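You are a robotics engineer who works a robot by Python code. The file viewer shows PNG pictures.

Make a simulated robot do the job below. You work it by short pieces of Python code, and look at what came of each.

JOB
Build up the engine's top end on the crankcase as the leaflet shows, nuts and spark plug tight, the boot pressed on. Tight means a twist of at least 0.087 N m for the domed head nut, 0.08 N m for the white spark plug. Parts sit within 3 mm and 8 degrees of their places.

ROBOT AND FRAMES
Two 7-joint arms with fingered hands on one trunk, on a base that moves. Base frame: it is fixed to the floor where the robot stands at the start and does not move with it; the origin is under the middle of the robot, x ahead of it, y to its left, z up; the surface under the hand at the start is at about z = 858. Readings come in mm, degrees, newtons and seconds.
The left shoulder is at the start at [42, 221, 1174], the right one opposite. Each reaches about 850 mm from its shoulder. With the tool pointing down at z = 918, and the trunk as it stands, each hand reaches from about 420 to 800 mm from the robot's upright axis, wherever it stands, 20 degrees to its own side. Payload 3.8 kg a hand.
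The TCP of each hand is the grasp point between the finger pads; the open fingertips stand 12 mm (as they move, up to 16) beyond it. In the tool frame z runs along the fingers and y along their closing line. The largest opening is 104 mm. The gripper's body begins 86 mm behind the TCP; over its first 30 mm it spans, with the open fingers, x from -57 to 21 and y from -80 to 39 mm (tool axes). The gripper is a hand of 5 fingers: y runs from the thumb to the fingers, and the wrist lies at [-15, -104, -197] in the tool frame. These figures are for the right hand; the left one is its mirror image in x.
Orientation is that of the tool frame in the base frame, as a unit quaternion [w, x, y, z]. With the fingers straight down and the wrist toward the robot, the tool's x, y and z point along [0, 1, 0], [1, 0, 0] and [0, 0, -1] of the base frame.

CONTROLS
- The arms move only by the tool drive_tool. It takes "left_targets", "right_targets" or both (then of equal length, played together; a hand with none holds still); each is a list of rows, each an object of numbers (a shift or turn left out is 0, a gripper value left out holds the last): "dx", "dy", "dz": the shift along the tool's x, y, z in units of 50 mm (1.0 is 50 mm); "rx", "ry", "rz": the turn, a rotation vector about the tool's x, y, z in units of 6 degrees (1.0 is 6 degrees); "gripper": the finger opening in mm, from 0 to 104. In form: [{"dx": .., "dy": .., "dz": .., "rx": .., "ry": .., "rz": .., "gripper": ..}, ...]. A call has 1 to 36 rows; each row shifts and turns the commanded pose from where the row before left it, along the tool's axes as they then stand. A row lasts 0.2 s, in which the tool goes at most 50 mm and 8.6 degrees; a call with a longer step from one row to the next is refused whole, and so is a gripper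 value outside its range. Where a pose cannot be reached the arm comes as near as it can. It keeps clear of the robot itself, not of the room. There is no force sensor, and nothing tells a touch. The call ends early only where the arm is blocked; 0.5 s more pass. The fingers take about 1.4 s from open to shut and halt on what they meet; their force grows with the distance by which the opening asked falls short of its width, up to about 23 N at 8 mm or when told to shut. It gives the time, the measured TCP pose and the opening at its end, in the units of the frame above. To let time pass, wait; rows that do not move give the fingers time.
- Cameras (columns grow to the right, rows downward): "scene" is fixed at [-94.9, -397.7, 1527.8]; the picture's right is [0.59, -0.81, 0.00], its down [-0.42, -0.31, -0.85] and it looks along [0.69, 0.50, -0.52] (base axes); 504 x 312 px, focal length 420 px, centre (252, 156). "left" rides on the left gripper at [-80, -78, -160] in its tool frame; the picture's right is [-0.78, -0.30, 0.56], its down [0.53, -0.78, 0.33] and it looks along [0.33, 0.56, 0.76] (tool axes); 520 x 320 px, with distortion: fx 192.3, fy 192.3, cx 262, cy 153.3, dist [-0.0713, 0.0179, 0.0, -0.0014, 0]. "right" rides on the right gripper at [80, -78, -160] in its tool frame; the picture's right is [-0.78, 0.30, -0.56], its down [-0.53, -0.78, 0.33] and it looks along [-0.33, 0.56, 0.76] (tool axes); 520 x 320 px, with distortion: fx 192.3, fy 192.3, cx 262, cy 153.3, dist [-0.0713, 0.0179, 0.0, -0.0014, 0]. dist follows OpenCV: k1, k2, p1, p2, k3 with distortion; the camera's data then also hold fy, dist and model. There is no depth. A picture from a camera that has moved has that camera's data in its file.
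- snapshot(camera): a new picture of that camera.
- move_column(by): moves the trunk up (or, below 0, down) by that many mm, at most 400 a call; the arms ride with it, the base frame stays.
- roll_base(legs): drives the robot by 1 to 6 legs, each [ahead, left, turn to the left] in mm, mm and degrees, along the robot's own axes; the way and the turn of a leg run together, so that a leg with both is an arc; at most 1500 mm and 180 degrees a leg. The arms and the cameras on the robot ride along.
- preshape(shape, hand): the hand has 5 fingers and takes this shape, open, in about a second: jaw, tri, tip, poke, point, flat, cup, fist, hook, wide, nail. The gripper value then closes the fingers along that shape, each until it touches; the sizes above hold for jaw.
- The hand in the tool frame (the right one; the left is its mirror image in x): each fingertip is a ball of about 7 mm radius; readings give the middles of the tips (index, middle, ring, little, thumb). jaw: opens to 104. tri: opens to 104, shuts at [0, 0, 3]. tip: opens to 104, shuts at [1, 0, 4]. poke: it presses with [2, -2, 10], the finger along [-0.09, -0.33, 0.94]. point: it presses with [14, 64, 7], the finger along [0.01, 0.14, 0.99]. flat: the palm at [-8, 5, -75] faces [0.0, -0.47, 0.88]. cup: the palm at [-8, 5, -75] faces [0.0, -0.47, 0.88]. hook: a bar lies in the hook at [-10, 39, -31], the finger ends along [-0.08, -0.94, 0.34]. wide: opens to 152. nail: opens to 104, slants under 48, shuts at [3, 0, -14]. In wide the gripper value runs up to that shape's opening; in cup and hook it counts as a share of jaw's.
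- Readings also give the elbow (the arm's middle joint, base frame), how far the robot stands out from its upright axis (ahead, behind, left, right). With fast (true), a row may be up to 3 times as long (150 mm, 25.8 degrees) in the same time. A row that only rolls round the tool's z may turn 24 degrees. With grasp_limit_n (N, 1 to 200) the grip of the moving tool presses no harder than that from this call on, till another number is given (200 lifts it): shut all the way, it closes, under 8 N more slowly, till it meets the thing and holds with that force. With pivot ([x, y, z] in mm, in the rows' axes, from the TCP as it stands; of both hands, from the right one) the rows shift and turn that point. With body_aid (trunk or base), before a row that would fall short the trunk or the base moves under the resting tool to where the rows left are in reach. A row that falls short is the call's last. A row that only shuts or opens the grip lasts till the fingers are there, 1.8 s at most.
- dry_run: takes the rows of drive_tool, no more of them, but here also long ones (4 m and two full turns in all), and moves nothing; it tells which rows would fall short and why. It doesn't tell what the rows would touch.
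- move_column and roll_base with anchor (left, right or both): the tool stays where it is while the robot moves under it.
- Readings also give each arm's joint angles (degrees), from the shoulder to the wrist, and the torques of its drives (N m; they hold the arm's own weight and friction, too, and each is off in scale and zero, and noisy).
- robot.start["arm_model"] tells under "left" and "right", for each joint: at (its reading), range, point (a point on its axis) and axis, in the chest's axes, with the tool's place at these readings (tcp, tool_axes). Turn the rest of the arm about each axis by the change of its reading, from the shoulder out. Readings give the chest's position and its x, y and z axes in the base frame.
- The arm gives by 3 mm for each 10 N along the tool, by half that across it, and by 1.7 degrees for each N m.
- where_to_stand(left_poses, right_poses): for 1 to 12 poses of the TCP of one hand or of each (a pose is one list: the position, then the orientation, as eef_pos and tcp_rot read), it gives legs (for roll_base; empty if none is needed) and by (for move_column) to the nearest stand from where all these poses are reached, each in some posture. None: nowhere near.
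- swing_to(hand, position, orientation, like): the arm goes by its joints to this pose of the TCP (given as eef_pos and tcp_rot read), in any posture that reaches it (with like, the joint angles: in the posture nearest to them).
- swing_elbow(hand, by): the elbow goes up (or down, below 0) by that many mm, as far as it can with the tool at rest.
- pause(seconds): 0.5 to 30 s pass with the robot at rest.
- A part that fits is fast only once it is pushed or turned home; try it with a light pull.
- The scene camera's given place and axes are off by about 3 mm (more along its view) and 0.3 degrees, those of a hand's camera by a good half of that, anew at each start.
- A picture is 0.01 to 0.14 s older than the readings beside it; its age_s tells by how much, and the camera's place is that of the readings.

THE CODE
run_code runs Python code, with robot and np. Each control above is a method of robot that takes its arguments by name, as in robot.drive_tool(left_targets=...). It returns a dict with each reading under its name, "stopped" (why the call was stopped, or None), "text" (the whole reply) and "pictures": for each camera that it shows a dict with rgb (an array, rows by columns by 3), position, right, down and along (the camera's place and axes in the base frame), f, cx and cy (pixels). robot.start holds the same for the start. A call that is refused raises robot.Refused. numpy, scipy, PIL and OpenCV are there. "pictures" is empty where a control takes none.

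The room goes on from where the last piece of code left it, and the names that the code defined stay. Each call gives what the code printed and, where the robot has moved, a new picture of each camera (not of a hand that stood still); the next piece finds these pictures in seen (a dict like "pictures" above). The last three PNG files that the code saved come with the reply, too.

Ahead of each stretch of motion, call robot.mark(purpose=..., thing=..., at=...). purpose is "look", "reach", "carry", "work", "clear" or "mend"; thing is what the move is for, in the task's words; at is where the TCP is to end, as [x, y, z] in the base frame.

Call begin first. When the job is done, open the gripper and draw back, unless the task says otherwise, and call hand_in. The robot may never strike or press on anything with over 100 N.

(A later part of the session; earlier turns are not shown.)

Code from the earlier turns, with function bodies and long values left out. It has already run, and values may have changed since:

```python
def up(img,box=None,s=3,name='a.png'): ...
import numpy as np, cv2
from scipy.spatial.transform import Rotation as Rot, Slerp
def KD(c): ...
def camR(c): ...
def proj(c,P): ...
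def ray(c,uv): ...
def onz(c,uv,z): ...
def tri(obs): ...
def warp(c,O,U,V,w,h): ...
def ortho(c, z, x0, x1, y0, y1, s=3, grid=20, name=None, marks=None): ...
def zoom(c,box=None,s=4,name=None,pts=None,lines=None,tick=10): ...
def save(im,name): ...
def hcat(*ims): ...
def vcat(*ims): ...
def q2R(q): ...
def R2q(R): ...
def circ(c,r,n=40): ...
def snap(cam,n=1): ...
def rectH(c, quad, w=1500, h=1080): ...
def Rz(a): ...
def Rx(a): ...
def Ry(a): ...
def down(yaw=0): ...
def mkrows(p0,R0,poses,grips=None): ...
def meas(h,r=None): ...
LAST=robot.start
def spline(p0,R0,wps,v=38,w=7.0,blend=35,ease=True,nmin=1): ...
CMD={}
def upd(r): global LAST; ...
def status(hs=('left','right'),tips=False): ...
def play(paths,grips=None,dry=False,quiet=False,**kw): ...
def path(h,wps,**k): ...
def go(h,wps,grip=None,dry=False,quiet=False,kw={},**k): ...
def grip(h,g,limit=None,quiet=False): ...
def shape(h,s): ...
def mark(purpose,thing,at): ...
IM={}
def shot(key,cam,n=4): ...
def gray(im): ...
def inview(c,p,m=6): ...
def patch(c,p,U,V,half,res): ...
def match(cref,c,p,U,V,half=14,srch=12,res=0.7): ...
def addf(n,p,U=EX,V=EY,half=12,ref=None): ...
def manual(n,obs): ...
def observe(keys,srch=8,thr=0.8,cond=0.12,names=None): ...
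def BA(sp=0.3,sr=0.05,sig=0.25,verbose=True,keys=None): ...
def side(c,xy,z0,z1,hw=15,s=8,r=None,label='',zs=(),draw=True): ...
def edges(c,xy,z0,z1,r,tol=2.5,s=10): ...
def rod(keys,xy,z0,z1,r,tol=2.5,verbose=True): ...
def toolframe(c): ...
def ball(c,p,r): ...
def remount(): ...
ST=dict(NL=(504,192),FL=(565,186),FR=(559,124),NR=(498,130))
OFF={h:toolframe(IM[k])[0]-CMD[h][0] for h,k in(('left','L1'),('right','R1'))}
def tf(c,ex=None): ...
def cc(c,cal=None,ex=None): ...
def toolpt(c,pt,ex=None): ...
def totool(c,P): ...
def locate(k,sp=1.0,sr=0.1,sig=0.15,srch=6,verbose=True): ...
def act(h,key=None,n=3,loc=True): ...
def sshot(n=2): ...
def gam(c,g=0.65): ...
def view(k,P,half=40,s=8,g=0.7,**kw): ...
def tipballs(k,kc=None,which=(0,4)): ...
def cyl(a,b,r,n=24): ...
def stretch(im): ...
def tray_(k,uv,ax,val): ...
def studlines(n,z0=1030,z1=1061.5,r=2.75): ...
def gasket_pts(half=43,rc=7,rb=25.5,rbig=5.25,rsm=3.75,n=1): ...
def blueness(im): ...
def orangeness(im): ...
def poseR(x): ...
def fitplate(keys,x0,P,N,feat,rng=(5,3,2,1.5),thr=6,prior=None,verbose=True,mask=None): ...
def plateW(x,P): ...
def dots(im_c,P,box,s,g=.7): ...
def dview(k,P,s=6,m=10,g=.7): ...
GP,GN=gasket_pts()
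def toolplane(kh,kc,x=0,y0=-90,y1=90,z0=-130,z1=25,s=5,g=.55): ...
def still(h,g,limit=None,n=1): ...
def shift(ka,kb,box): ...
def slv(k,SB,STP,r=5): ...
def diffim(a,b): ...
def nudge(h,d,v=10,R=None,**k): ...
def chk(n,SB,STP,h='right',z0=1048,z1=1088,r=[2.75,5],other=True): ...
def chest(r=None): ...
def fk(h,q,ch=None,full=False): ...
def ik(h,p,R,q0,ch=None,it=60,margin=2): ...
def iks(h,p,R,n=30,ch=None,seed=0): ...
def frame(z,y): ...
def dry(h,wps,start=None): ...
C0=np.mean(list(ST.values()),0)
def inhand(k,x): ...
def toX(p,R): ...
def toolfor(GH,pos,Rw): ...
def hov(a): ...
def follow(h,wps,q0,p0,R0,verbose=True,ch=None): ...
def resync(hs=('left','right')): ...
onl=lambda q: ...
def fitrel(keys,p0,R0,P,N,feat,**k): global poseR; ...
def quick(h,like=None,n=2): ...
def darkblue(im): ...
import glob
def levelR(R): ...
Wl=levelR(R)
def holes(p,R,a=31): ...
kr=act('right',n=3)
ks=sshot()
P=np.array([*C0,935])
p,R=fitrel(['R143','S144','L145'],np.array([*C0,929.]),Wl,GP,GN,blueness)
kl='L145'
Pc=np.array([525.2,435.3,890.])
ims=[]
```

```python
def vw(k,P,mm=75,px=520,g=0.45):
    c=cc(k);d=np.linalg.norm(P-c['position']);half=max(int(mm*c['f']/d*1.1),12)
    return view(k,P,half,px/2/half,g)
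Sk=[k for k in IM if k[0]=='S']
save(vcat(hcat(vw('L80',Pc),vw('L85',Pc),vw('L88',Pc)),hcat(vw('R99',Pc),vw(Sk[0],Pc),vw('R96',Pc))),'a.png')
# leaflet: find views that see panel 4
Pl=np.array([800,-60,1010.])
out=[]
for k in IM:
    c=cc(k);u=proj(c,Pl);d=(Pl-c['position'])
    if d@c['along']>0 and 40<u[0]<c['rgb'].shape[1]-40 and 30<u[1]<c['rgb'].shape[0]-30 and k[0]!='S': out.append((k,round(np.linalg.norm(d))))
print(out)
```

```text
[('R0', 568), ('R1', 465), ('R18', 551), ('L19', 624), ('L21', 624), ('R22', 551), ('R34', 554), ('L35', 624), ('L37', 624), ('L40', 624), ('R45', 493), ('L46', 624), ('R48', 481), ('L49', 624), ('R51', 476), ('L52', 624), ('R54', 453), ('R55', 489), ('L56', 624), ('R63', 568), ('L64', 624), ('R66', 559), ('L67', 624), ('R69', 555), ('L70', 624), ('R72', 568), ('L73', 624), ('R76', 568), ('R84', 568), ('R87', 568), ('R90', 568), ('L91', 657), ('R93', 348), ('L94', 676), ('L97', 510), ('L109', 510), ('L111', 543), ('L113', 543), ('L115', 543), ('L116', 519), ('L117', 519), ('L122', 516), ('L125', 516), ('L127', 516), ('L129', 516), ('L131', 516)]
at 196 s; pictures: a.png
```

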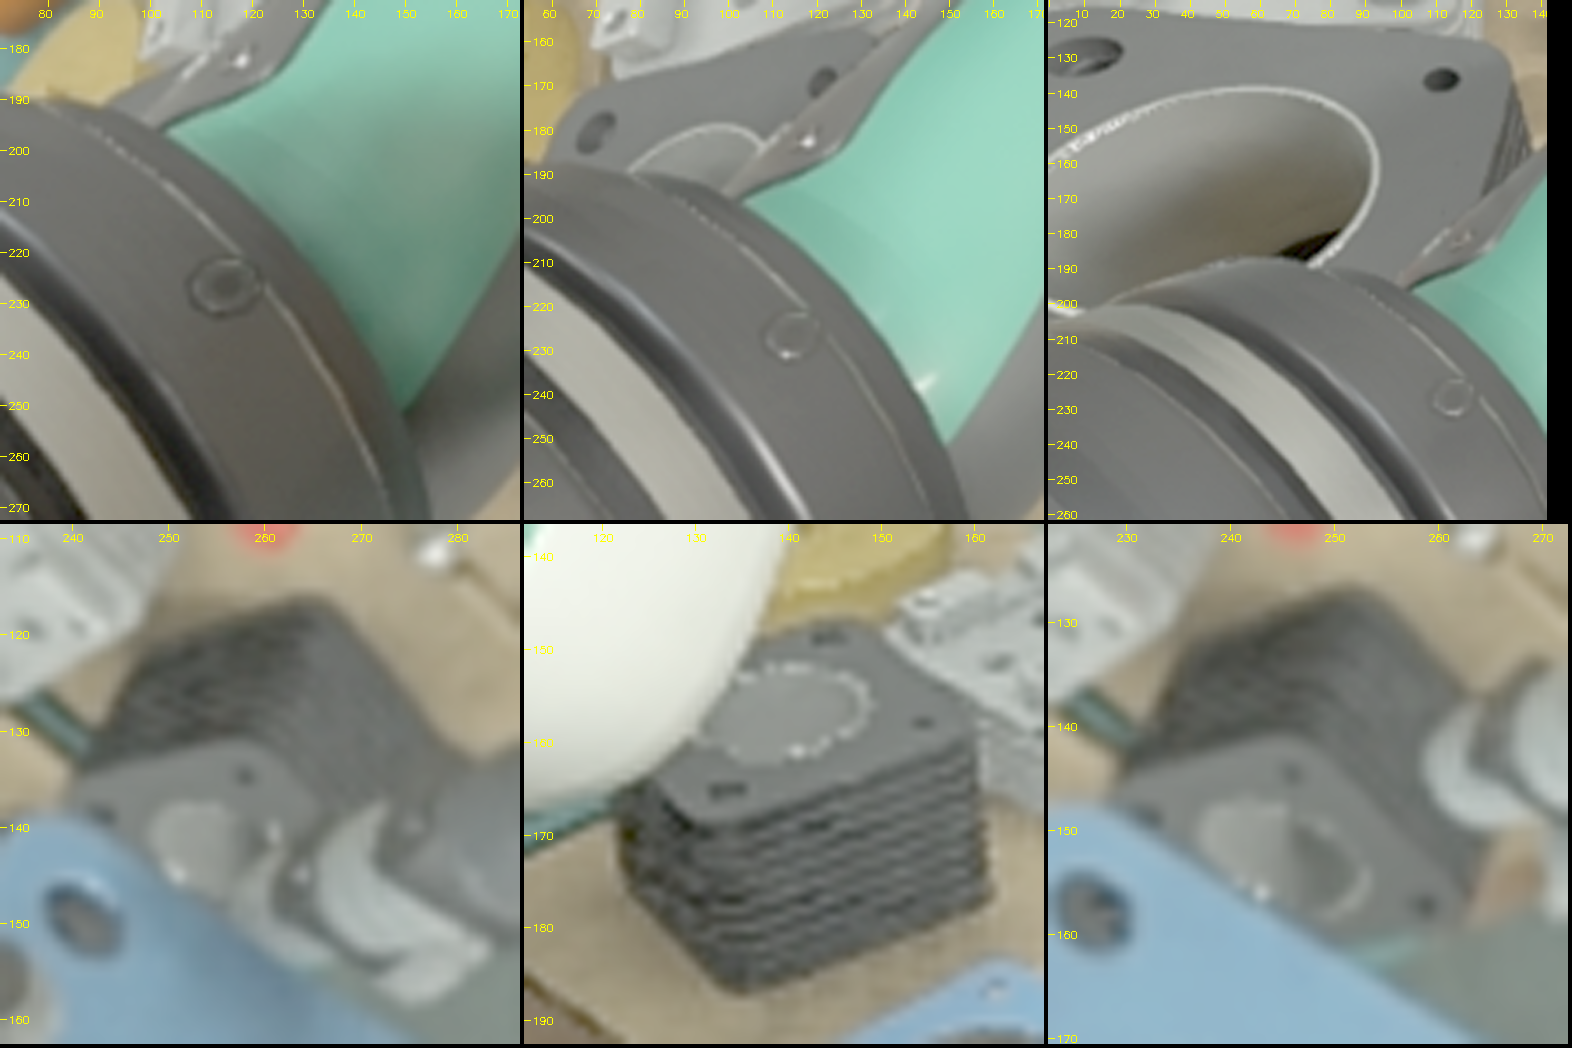

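```python
O=np.array([742,268,850.]);E=np.array([703,-150,850.])
# leaflet plane: bottom edge O->E, leaning back
ex=(E-O)/np.linalg.norm(E-O);nb=np.cross([0,0,1],ex);nb*=np.sign(nb[0])
upv=nb*125+np.array([0,0,270.]);upv/=np.linalg.norm(upv)
def leaf(k,s=3.6):
    return warp(cc(k),O+upv*300,ex/s,-upv/s,int(425*s),int(300*s))
save(leaf('R93'),'a.png');save(leaf('R54'),'b.png')
```

```text
at 196 s; pictures: a.png, b.png
```

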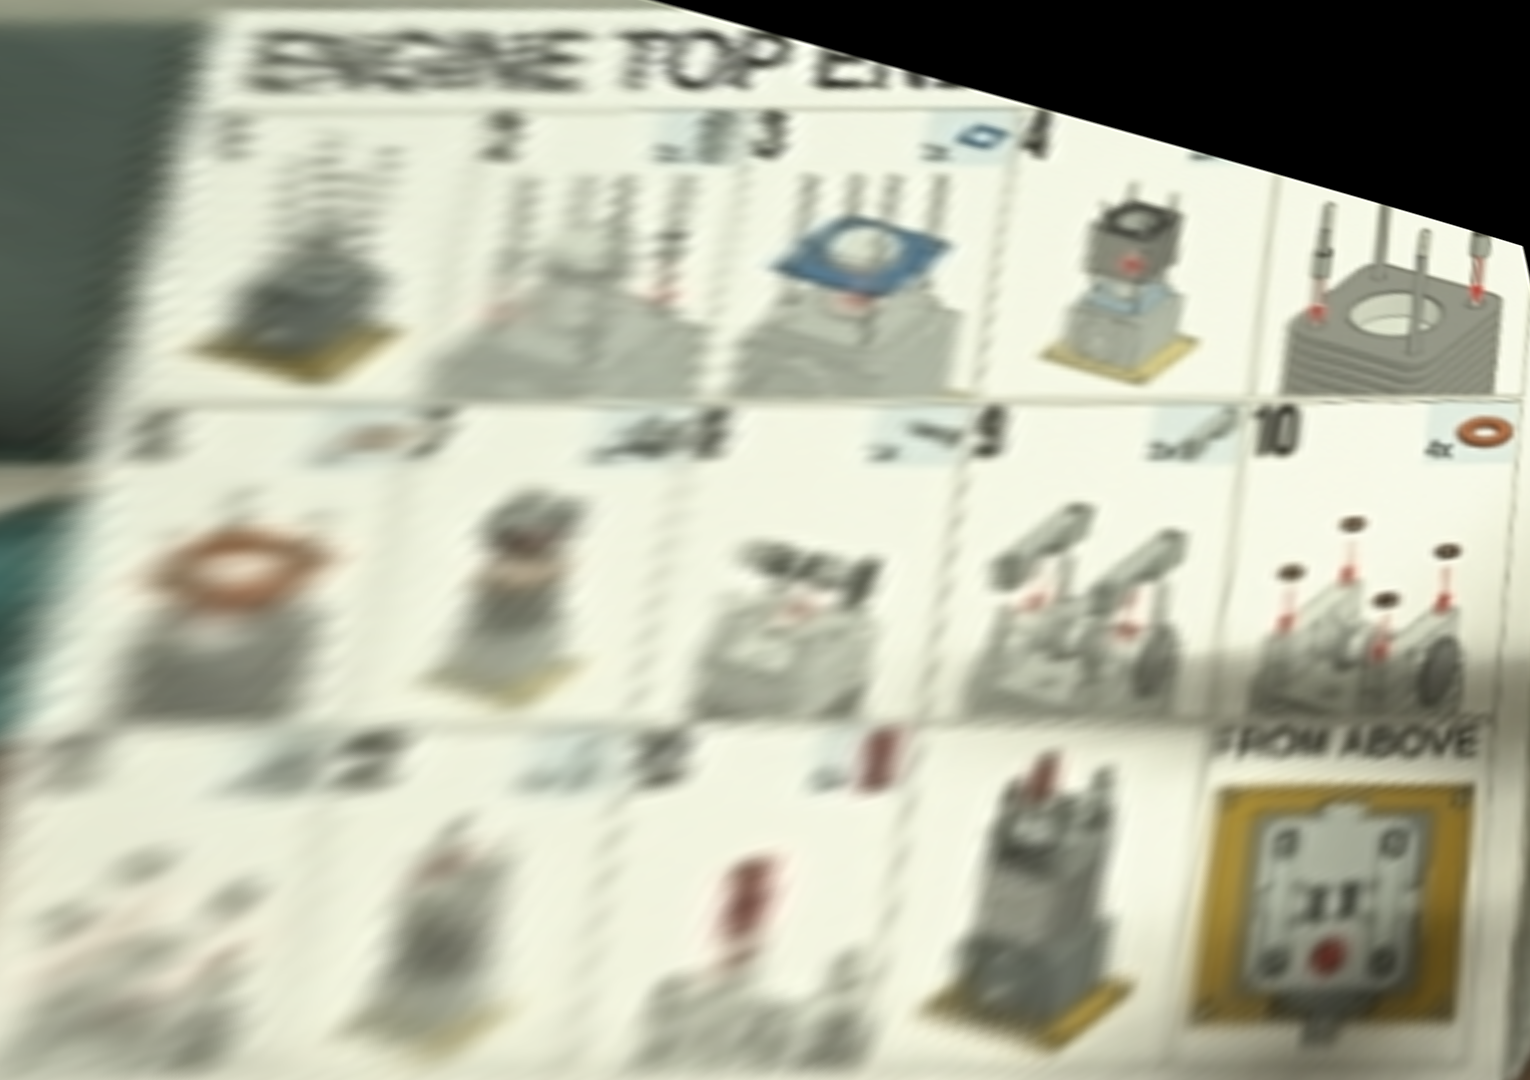

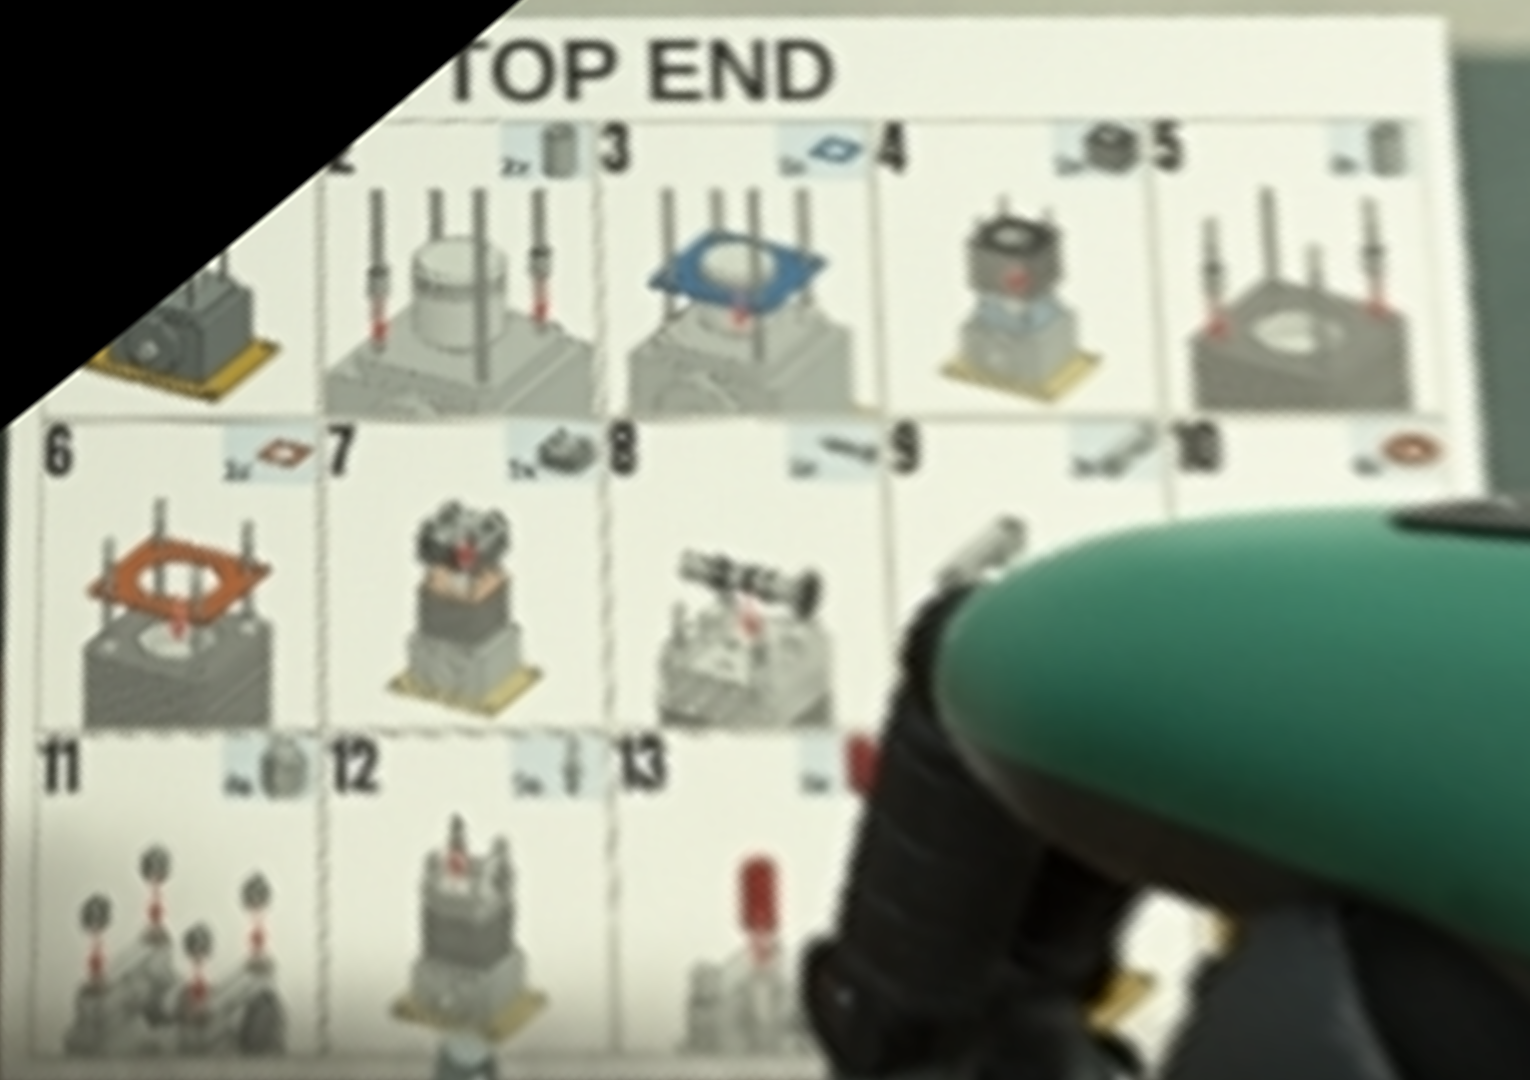

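```python
def goodviews(P,keys=None,maxd=420):
    out=[]
    for k in (keys or IM):
        c=cc(k);u=proj(c,P);d=(P-c['position'])
        if d@c['along']>0.3*np.linalg.norm(d) and 8<u[0]<c['rgb'].shape[1]-8 and 8<u[1]<c['rgb'].shape[0]-8 and np.linalg.norm(d)<maxd: out.append((k,round(np.linalg.norm(d))))
    return out
PN=np.array([*ST['NL'][:2],930.]);PF=np.array([*ST['FR'][:2],930.])
print(goodviews(PN));print(goodviews(PF))
```

```text
[('R1', 257), ('L1', 306), ('R18', 334), ('L19', 325), ('L21', 325), ('R22', 334), ('R34', 332), ('L35', 324), ('L37', 324), ('L40', 325), ('R45', 332), ('L46', 324), ('R48', 309), ('L49', 325), ('R51', 300), ('L52', 324), ('R54', 245), ('R55', 327), ('L56', 325), ('R63', 351), ('L64', 325), ('R66', 330), ('L67', 324), ('R69', 323), ('L70', 324), ('R72', 347), ('L73', 324), ('L75', 182), ('R76', 347), ('L78', 157), ('L80', 156), ('L82', 162), ('R84', 347), ('L85', 188), ('R87', 347), ('L88', 241), ('R90', 347), ('L91', 360), ('L94', 410), ('R99', 409), ('R101', 409), ('R102', 406), ('R104', 406), ('R106', 404), ('R108', 404), ('R110', 404), ('R112', 404), ('R118', 404), ('R132', 354), ('R134', 354), ('R135', 318), ('R137', 317), ('R138', 308), ('R140', 280), ('R143', 281)]
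[('R1', 271), ('L1', 345), ('R6', 228), ('R8', 228), ('R10', 177), ('R15', 181), ('R17', 181), ('R18', 372), ('L19', 390), ('L21', 390), ('R22', 372), ('R34', 372), ('L35', 390), ('L37', 390), ('L40', 390), ('R45', 352), ('L46', 390), ('R48', 331), ('L49', 390), ('R51', 322), ('L52', 390), ('R54', 270), ('R55', 347), ('L56', 390), ('R63', 390), ('L64', 390), ('R66', 372), ('L67', 390), ('R69', 365), ('L70', 390), ('R72', 387), ('L73', 390), ('L75', 238), ('R76', 387), ('L78', 218), ('L80', 216), ('L82', 214), ('R84', 387), ('L85', 254), ('R87', 387), ('L88', 315), ('R90', 387), ('R96', 375), ('L97', 368), ('R99', 355), ('R101', 355), ('R102', 352), ('R104', 352), ('R106', 350), ('R108', 350), ('L109', 367), ('R110', 350), ('L111', 393), ('R112', 350), ('L113', 393), ('L115', 393), ('L116', 350), ('L117', 350), ('R118', 350), ('R119', 362), ('R120', 387), ('R121', 388), ('L122', 371), ('R124', 379), ('L125', 371), ('R126', 379), ('L127', 371), ('R128', 379), ('L129', 371), ('R130', 379), ('L131', 371), ('R132', 354), ('R134', 354), ('R135', 324), ('R137', 322), ('R138', 314), ('R140', 286), ('R143', 287)]
at 196 s; pictures: none, as the robot has not moved
```

```python
def sv(k,xy,z0=915,z1=955,hw=16,s=9,g=0.7):
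    return side(gam(k,g),xy,z0,z1,hw=hw,s=s,label=k,draw=True)
a=hcat(*[sv(k,ST['NL'][:2]) for k in['R1','L1','L37','L75','L80','L85']])
b=hcat(*[sv(k,ST['FR'][:2]) for k in['R1','R10','R15','R54','R143','S144']])
save(vcat(a,b),'a.png')
```

```text
at 196 s; pictures: a.png
```

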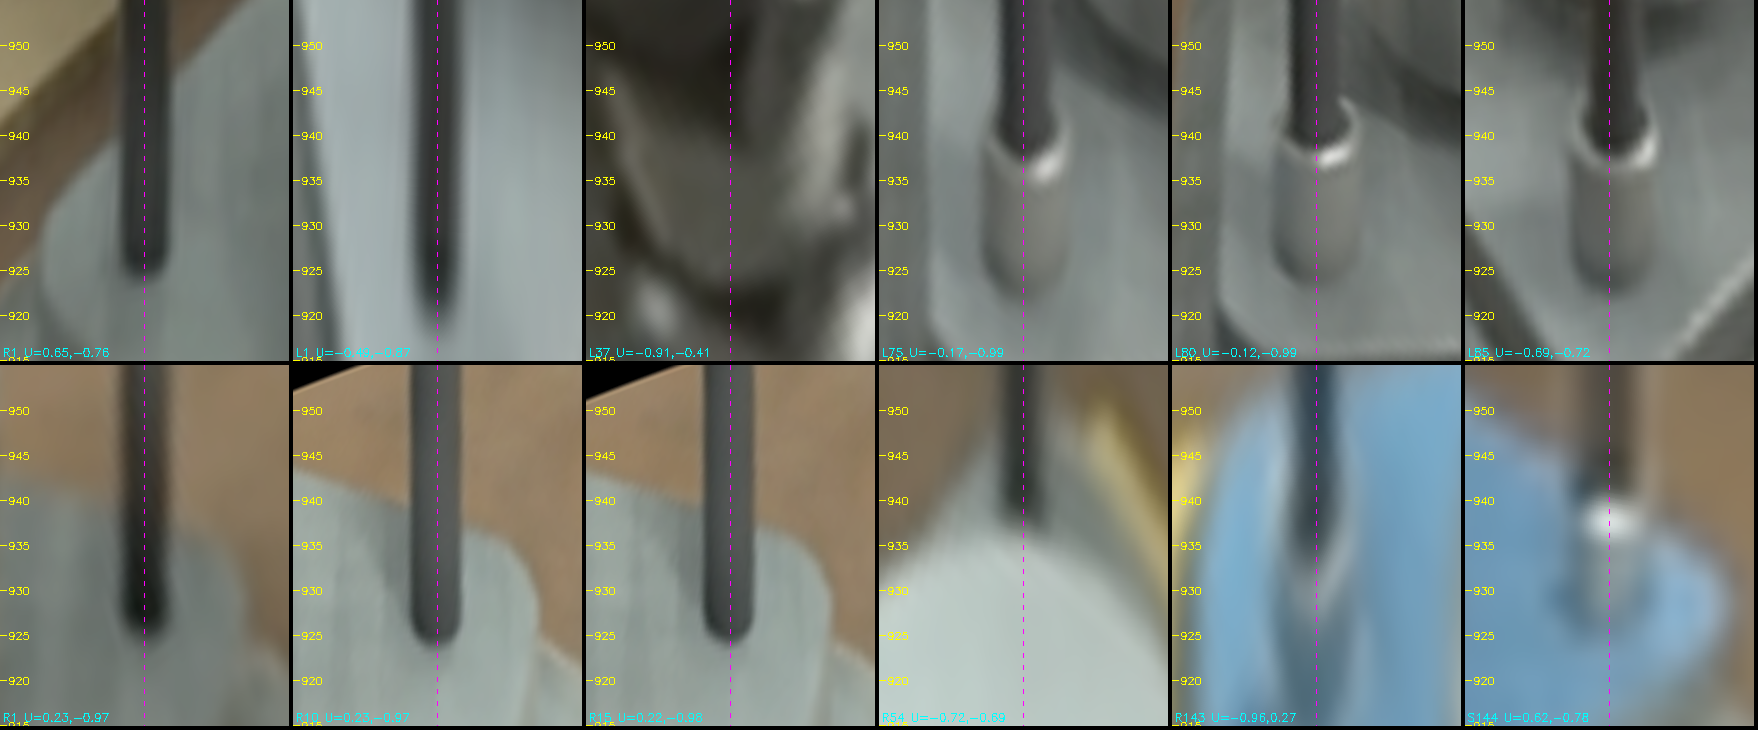

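```python
def ringpts(c,r,n,sign=-1):
    a=np.linspace(0,2*np.pi,n,endpoint=False);u=np.stack([np.cos(a),np.sin(a),0*a],1)
    return np.array(c,float)+r*u,sign*u
def cylmodel(a=31,rb=5.2,rs=3.5,ro=26.3):
    L=[ringpts((a,a,0),rb,12),ringpts((-a,-a,0),rb,12),ringpts((a,-a,0),rs,10),ringpts((-a,a,0),rs,10),ringpts((0,0,0),ro,40,+1)]
    return np.vstack([l[0] for l in L]),np.vstack([l[1] for l in L])
CP,CN=cylmodel()
grayf=lambda im: im.astype(np.float32).mean(2)
xc=fitplate(['L145','L1','L88','L0'],[525.2,435.3,924,0,0,-16],CP,CN,grayf,rng=(3,2,1.5),thr=3)
print(xc)
save(hcat(dview('L145',plateW(xc,CP),s=10,m=12),dview('L88',plateW(xc,CP),s=5,m=12)),'a.png')
# rectified top
def recttop(k,p,R,h=55,s=7,g=.6): return warp(gam(k,g),p+R@[h,h,0],-R[:,1]/s,-R[:,0]/s,int(2*h*s),int(2*h*s))
im=recttop('L145',xc[:3],poseR(xc))
for v in(-45,45):
    cv2.line(im,(0,int((55-v)*7)),(770,int((55-v)*7)),(255,0,255),1);cv2.line(im,(int((55-v)*7),0),(int((55-v)*7),770),(255,0,255),1)
save(hcat(im,side(gam(Sk[0],.6),xc[:2]+poseR(xc)[:2,:2]@[-43,-43],845,935,hw=60,s=6)),'b.png')
```

```text
plate [526.71 436.27 919.69   0.39   0.07 -15.65] n [('L145', 84), ('L1', 27), ('L88', 42), ('L0', 76)] med 0.29 sd [0.09 0.07 0.19 0.17 0.29 0.1 ]
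[526.71 436.27 919.69   0.39   0.07 -15.65]
at 196 s; pictures: a.png, b.png
```

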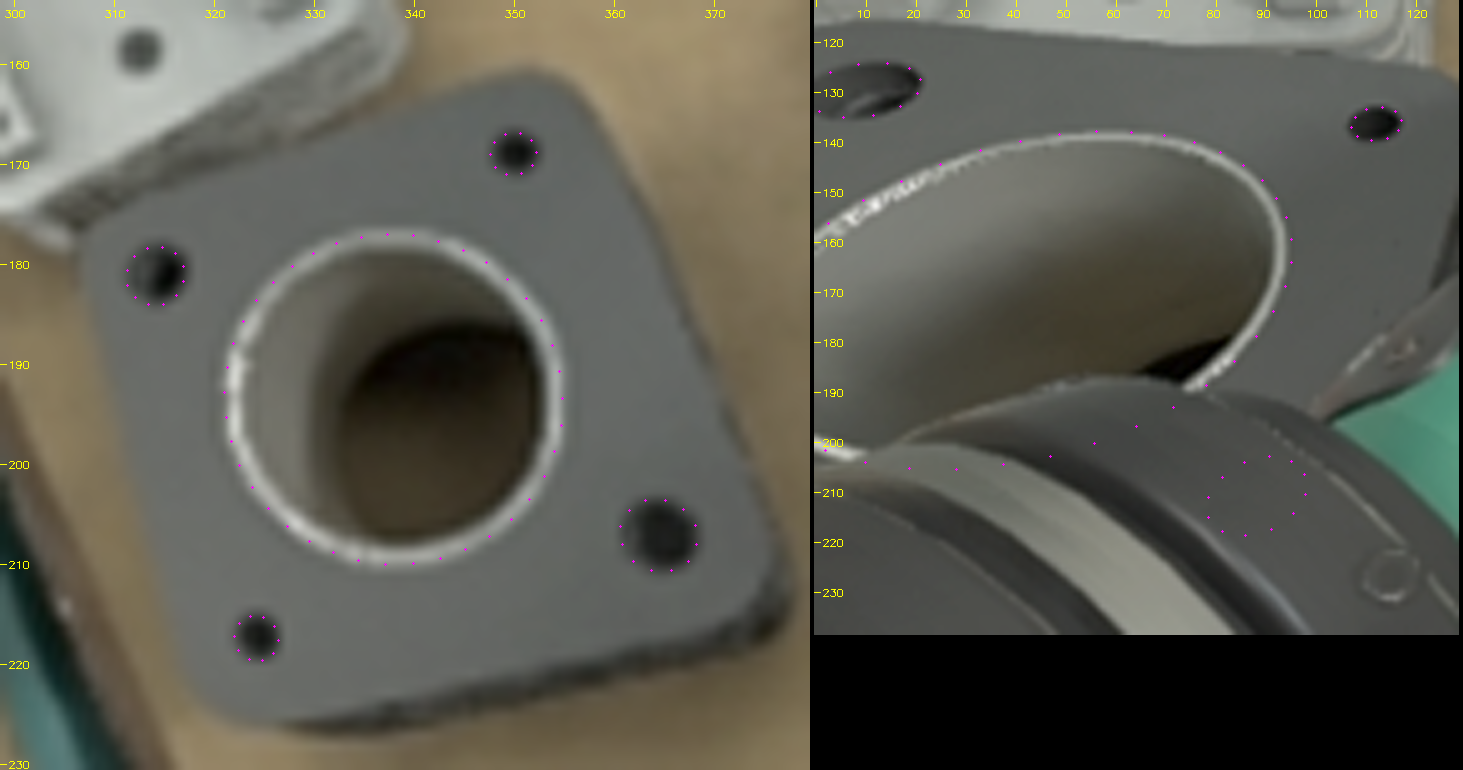

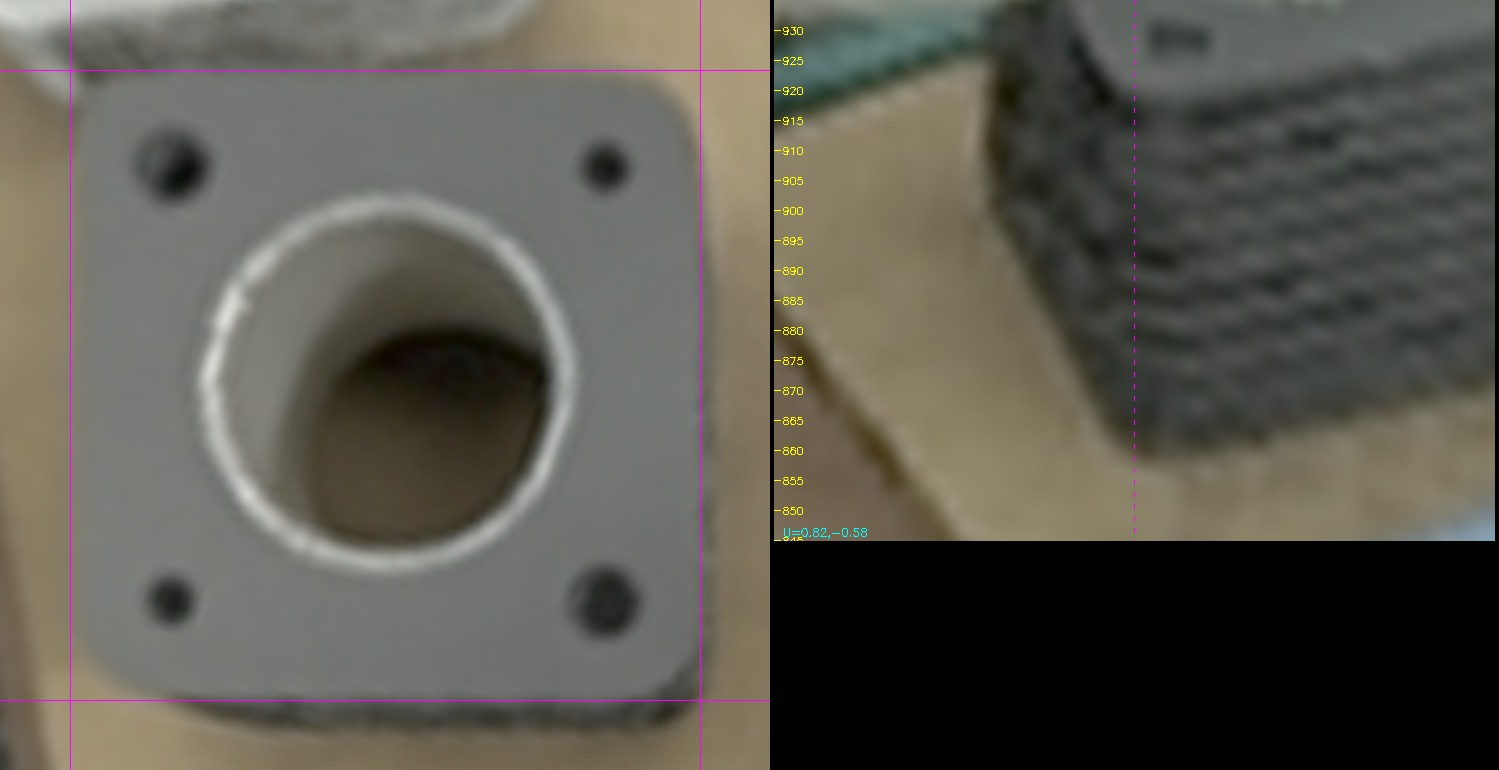

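```python
shape('left','jaw')
Rg=down(xc[5]);tg=np.array([xc[0],xc[1],909.7])-Rg@np.array([3,-0.5,0])
pr,Rr=CMD['right']
pR=path('right',[(pr+[0,0,72],Rr),(np.array([505,40,1110.]),down(-45)),(np.array([480,-50,1080.]),down(0))],v=32,w=7,blend=25)
pL=path('left',[(tg+[0,0,70],Rg),(tg+[0,0,28],Rg)],v=20)
print(len(pR),len(pL))
mark('reach','cylinder',tg)
play({'left':pL,'right':pR},{'left':[104]})
kl=act('left',n=3)
x2=fitplate([kl],xc,CP,CN,grayf,rng=(3,2,1.5),thr=3)
print('cyl in tool',totool(kl,xc[:3]),LAST['left_fingertips'])
save(dview(kl,plateW(xc,CP),s=6,m=35),'a.png')
```

```text
left pos [ 524.7  475.3 1080.2] err [-0.3  0.3  0.2] rot err [-0.16  0.01  0.34] grip 102.6 jaw q [ 51.  78. -43. 118.  67. -68.  34.]
   tips [[-6.4, 58.9, 2.2], [11.1, 58.5, 3.6], [28.0, 52.8, 3.0], [43.2, 48.6, -15.2], [-0.8, -58.4, 2.1]]
t 196.5 stopped None
17 9
left pos [527.2 432.8 936.6] err [ 0.81 -0.45 -1.1 ] rot err [ 0.07 -0.09 -0.04] grip 104.0 jaw q [ 39.  71. -51. 113.  54. -51.  28.]
right pos [ 478.4  -51.9 1082.1] err [-1.6 -1.9  2.1] rot err [-0.32 -0.32 -0.32] grip 98.9 jaw q [ 128.   70. -123.  132. -116.   66. -112.]
t 200.3 stopped None
L146 n 6 ex [ 0.64  0.95 -0.09  0.05 -0.03  0.04] sd [0.26 0.29 0.47] med 0.09
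   L146 tool [527.84 433.75 936.51] - cmd [ 1.45  0.5  -1.19] rot [ 0.32  0.14 -0.1 ]
plate [527.57 436.08 917.73  -0.79  -1.7  -16.11] n [('L146', 74)] med 0.16 sd [0.26 0.14 0.51 0.31 0.41 0.14]
cyl in tool [ 2.05 -1.7  16.84] [[-6.4, 58.9, 2.2], [11.1, 58.5, 3.6], [27.0, 59.5, -0.1], [43.3, 56.2, -19.3], [-0.8, -58.4, 2.1]]
at 200 s; pictures: scene, right, left, a.png
```

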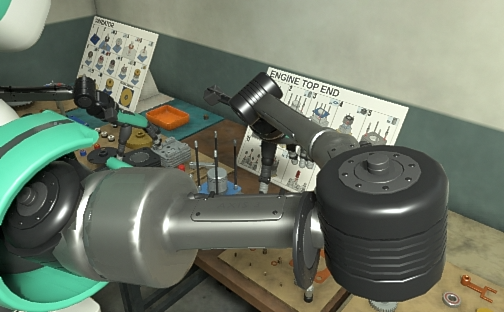

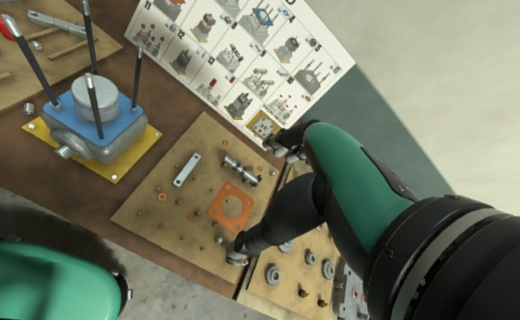

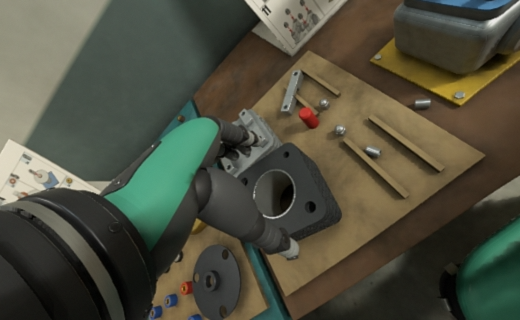

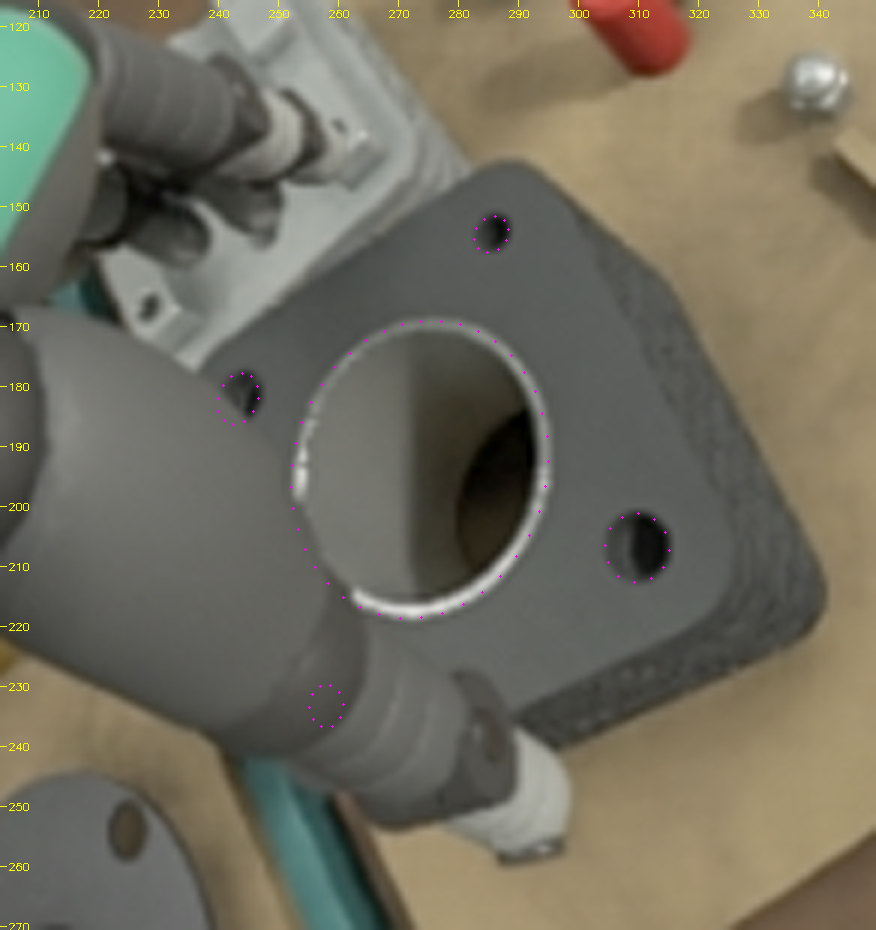

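```python
best=None
for ro in(25.8,26.0,26.2,26.4):
    CP,CN=cylmodel(ro=ro,rb=5.2,rs=3.5)
    print(ro,end=' ');x=fitplate(['L145','L146','L1','L0'],xc,CP,CN,grayf,rng=(2,1.5),thr=3)
    print('   ',end='');x2=fitplate(['L146'],xc,CP,CN,grayf,rng=(2,1.5),thr=3)
```

```text
25.8 plate [526.87 435.78 919.05   0.4   -1.2  -15.9 ] n [('L145', 84), ('L146', 74), ('L1', 27), ('L0', 75)] med 0.36 sd [0.12 0.08 0.28 0.27 0.33 0.11]
   plate [526.45 435.49 919.65  -1.1   -1.36 -16.04] n [('L146', 74)] med 0.35 sd [0.31 0.19 0.63 0.38 0.42 0.16]
26.0 plate [526.9  435.79 919.08   0.27  -0.9  -15.9 ] n [('L145', 84), ('L146', 73), ('L1', 28), ('L0', 75)] med 0.30 sd [0.11 0.07 0.25 0.25 0.3  0.1 ]
   plate [526.91 435.72 918.87  -0.92  -1.49 -16.08] n [('L146', 74)] med 0.28 sd [0.3  0.16 0.58 0.35 0.42 0.15]
26.2 plate [526.95 435.84 919.07   0.14  -0.58 -15.92] n [('L145', 84), ('L146', 72), ('L1', 28), ('L0', 75)] med 0.21 sd [0.1  0.07 0.23 0.23 0.27 0.1 ]
   plate [527.36 435.95 918.1   -0.81  -1.6  -16.12] n [('L146', 74)] med 0.20 sd [0.28 0.14 0.54 0.32 0.41 0.14]
26.4 plate [527.02 435.9  918.97  -0.03  -0.36 -15.92] n [('L145', 84), ('L146', 72), ('L1', 28), ('L0', 76)] med 0.18 sd [0.09 0.06 0.22 0.21 0.26 0.09]
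   plate [527.36 436.04 918.25  -0.58  -0.99 -16.04] n [('L146', 71)] med 0.10 sd [0.26 0.13 0.51 0.28 0.41 0.13]
at 200 s; pictures: none, as the robot has not moved
```

```python
CP,CN=cylmodel(ro=26.5,rb=5.2,rs=3.5)
xc=fitplate(['L145','L146','L1','L0'],xc,CP,CN,grayf,rng=(2,1.5),thr=3);xc[3:5]=0
Rg=down(xc[5]);tg=np.array([xc[0],xc[1],908.5])-Rg@np.array([3,-0.3,0])
mark('reach','cylinder',tg)
go('left',[(tg-OFF['left'],Rg)],v=10)
kl=act('left',n=2)
x2=fitplate([kl],xc,CP,CN,grayf,rng=(3,2,1.5),thr=3)
print('cyl in tool',totool(kl,xc[:3]),LAST['left_fingertips'])
still('left',0,200,1)
still('left',0,200,1)
kl=act('left',n=3)
x2=fitplate([kl],xc,CP,CN,grayf,rng=(3,2,1.5),thr=3)
print('cyl in tool',totool(kl,x2[:3]),LAST['left_fingertips'],LAST['left_joint torques'])
save(dview(kl,plateW(x2,CP),s=6,m=35),'a.png')
```

```text
plate [527.01 435.92 919.02  -0.05  -0.21 -15.91] n [('L145', 84), ('L146', 70), ('L1', 28), ('L0', 76)] med 0.19 sd [0.09 0.06 0.21 0.21 0.25 0.09]
left pos [526.1 431.5 910. ] err [ 1.08 -0.95  0.31] rot err [0.   0.   0.22] grip 104.0 jaw q [ 37.  69. -52. 111.  51. -48.  29.]
t 201.6 stopped None
L147 n 4 ex [ 0.83  0.23 -0.46  0.04  0.01  0.05] sd [0.25 0.3  0.47] med 0.20
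   L147 tool [526.93 431.73 909.54] - cmd [ 1.91 -0.73 -0.15] rot [0.33 0.12 0.24]
plate [524.35 434.85 922.94   0.44   2.49 -14.95] n [('L147', 50)] med 0.12 sd [0.23 0.12 0.32 0.33 0.25 0.13]
cyl in tool [ 4.1  -1.1  -9.46] [[-6.4, 58.9, 2.2], [11.1, 58.5, 3.6], [27.0, 59.5, -0.1], [43.3, 56.2, -19.3], [-0.8, -58.4, 2.1]]
left pos [527.3 431.3 910.9] err [ 2.28 -1.15  1.21] rot err [ 0.07 -0.09  0.06] grip 85.4 jaw q [ 37.  69. -52. 111.  51. -48.  29.]
t 202.9 stopped None
   tips [-5.3, 47.9, 3.1] [11.8, 48.7, 3.6] [0.2, -50.6, 2.4]
left pos [527.1 431.3 911. ] err [ 2.08 -1.15  1.31] rot err [ 0.09 -0.5  -0.1 ] grip 84.4 jaw q [ 37.  70. -52. 111.  51. -48.  29.]
t 203.4 stopped None
   tips [-5.3, 47.9, 3.1] [11.1, 48.4, 3.9] [-1.1, -50.0, 3.0]
L148 n 4 ex [ 0.16  0.98 -1.09  0.07  0.02  0.04] sd [0.24 0.29 0.46] med 0.18
   L148 tool [527.26 432.28 909.91] - cmd [ 2.23 -0.17  0.22] rot [ 0.43 -0.36 -0.03]
plate [527.41 435.73 918.01  -0.08  -0.64 -15.88] n [('L148', 51)] med 0.10 sd [0.5  0.19 0.8  0.33 0.6  0.23]
cyl in tool [ 3.43 -0.77 -8.08] [[-5.3, 47.9, 3.1], [11.1, 48.4, 3.9], [26.8, 47.7, 0.2], [42.3, 43.8, -12.6], [-1.1, -50.0, 3.0]] [8.04, 7.42, 7.07, 3.26, 0.02, 0.53, 0.4]
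at 203 s; pictures: scene, left, a.png
```

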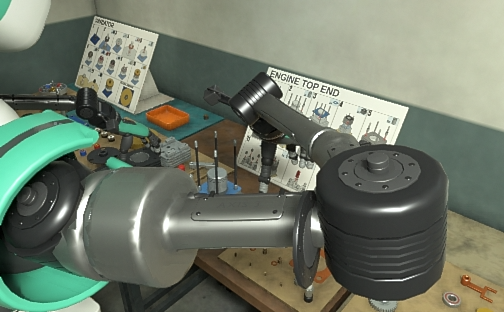

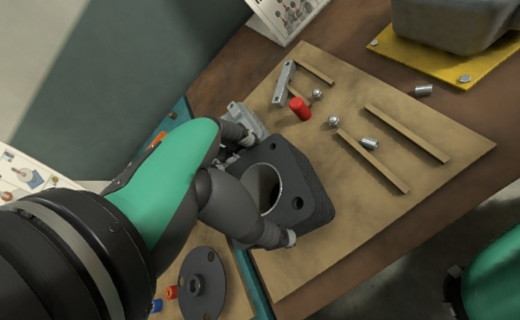

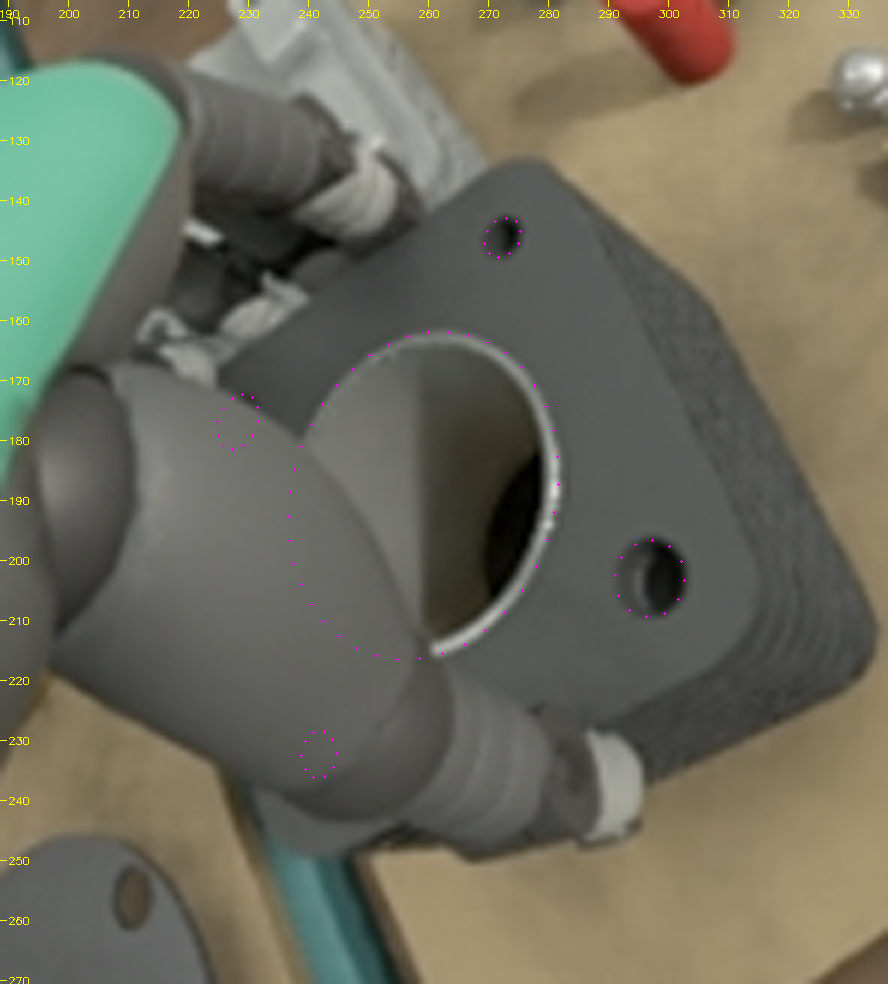

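```python
def rsq(h,rc,z,n=10,nc=5):
    P=[];N=[]
    for a in range(4):
        Q=Rz(90*a)
        for t in np.linspace(-h+rc+1,h-rc-1,n): P.append(Q@[h,t,z]);N.append(Q@[1,0,0])
        for b in np.linspace(0,np.pi/2,nc+2)[1:-1]:
            u=np.array([np.cos(b),np.sin(b),0]);P.append(Q@(np.array([h-rc,h-rc,z])+rc*u));N.append(Q@u)
    return np.array(P),np.array(N)
Pb,Nb=rsq(45,14,-63);Pt,Nt=rsq(45,14,0)
kg='L148'
save(hcat(dview(kg,plateW(xc,np.vstack([Pb,Pt])),s=7,m=8,g=.5),dview('L146',plateW(xc,np.vstack([Pb,Pt])),s=7,m=8,g=.5)),'a.png')
```

```text
at 203 s; pictures: a.png
```

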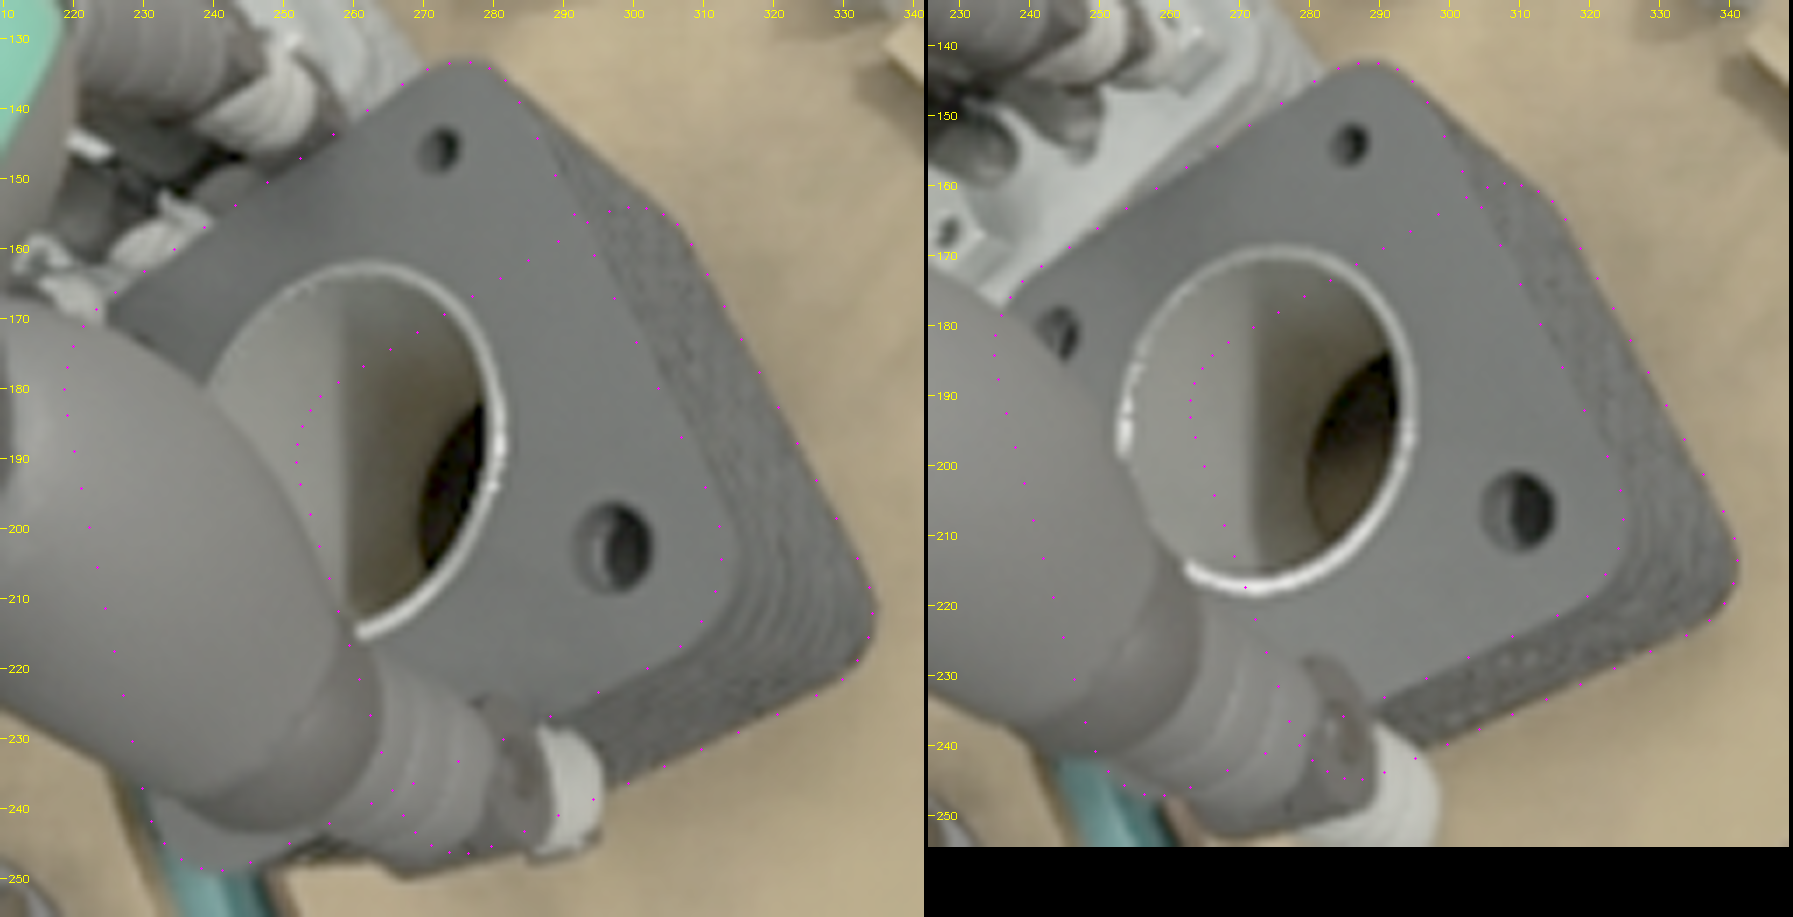

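```python
mb=((Nb[:,1]<-0.1)|((Nb[:,0]<-0.9)&(Pb[:,1]<-2)))&~((Nb[:,0]>0.6))
mt=((Nt[:,0]>0.5)&(Pt[:,1]<-8))
mc=(CP[:,1]<5)&~((CP[:,0]<-20)&(np.abs(CP[:,1])<20))|((CP[:,0]>12)&(CP[:,1]<15))
CYP=np.vstack([CP[mc],Pb[mb],Pt[mt]]);CYN=np.vstack([CN[mc],-Nb[mb],-Nt[mt]])
def cylfit(k,GH,rng=(3,2,1.5)):
    t,Q=tf(k);p,R=fitrel([k],t+Q@GH[0],Q@GH[1],CYP,CYN,grayf,rng=rng,thr=3)
    G=(totool(k,p),Q.T@R)
    print('  in tool',G[0],'turn since grasp',Rot.from_matrix(G[1]@GC0[1].T).as_rotvec(degrees=True) if 'GC0' in globals() else '')
    return p,R,G
t,Q=tf(kg);GC=(totool(kg,xc[:3]),Q.T@poseR(xc));GC0=GC
print(GC[0]);p,R,G=cylfit(kg,GC)
GCfit0=G
mark('carry','cylinder',[*C0,1122])
go('left',[(CMD['left'][0]+[0,0,30],None)],v=10)
kl=act('left',n=2);p,R,GC=cylfit(kl,GC)
print(LAST['left_fingertips'],LAST['left_joint torques'])
save(dview(kl,p+CYP@R.T,s=7,m=25,g=.5),'a.png')
```

```text
[ 3.51 -1.21 -9.09]
plate [526.71 435.55 919.07   0.03  -0.18   0.4 ] n [('L148', 69)] med 0.10 sd [0.15 0.07 0.24 0.11 0.12 0.12]
  in tool [ 3.08 -1.4  -9.14] turn since grasp [-0.16  0.08 -0.4 ]
left pos [524.8 432.  939.8] err [-0.22 -0.45  0.11] rot err [0.   0.   0.22] grip 84.0 jaw q [ 39.  71. -50. 114.  54. -52.  29.]
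t 205.4 stopped None
L149 n 6 ex [ 1.73 -0.39 -0.74  0.06 -0.04 -0.04] sd [0.27 0.29 0.48] med 0.17
   L149 tool [526.53 431.61 939.06] - cmd [ 1.5  -0.84 -0.63] rot [0.21 0.19 0.23]
plate [526.45 434.95 947.18  -1.49   0.64   0.26] n [('L149', 69)] med 0.10 sd [0.15 0.07 0.24 0.11 0.12 0.12]
  in tool [ 3.22 -1.01 -8.11] turn since grasp [ 0.22 -1.61 -0.25]
[[-5.3, 47.9, 3.1], [10.0, 48.2, 3.2], [26.8, 47.7, 0.2], [43.1, 42.8, -13.4], [-1.1, -50.0, 3.0]] [15.08, 8.28, 13.37, 4.19, -0.8, 1.78, 0.23]
at 205 s; pictures: scene, left, a.png
```

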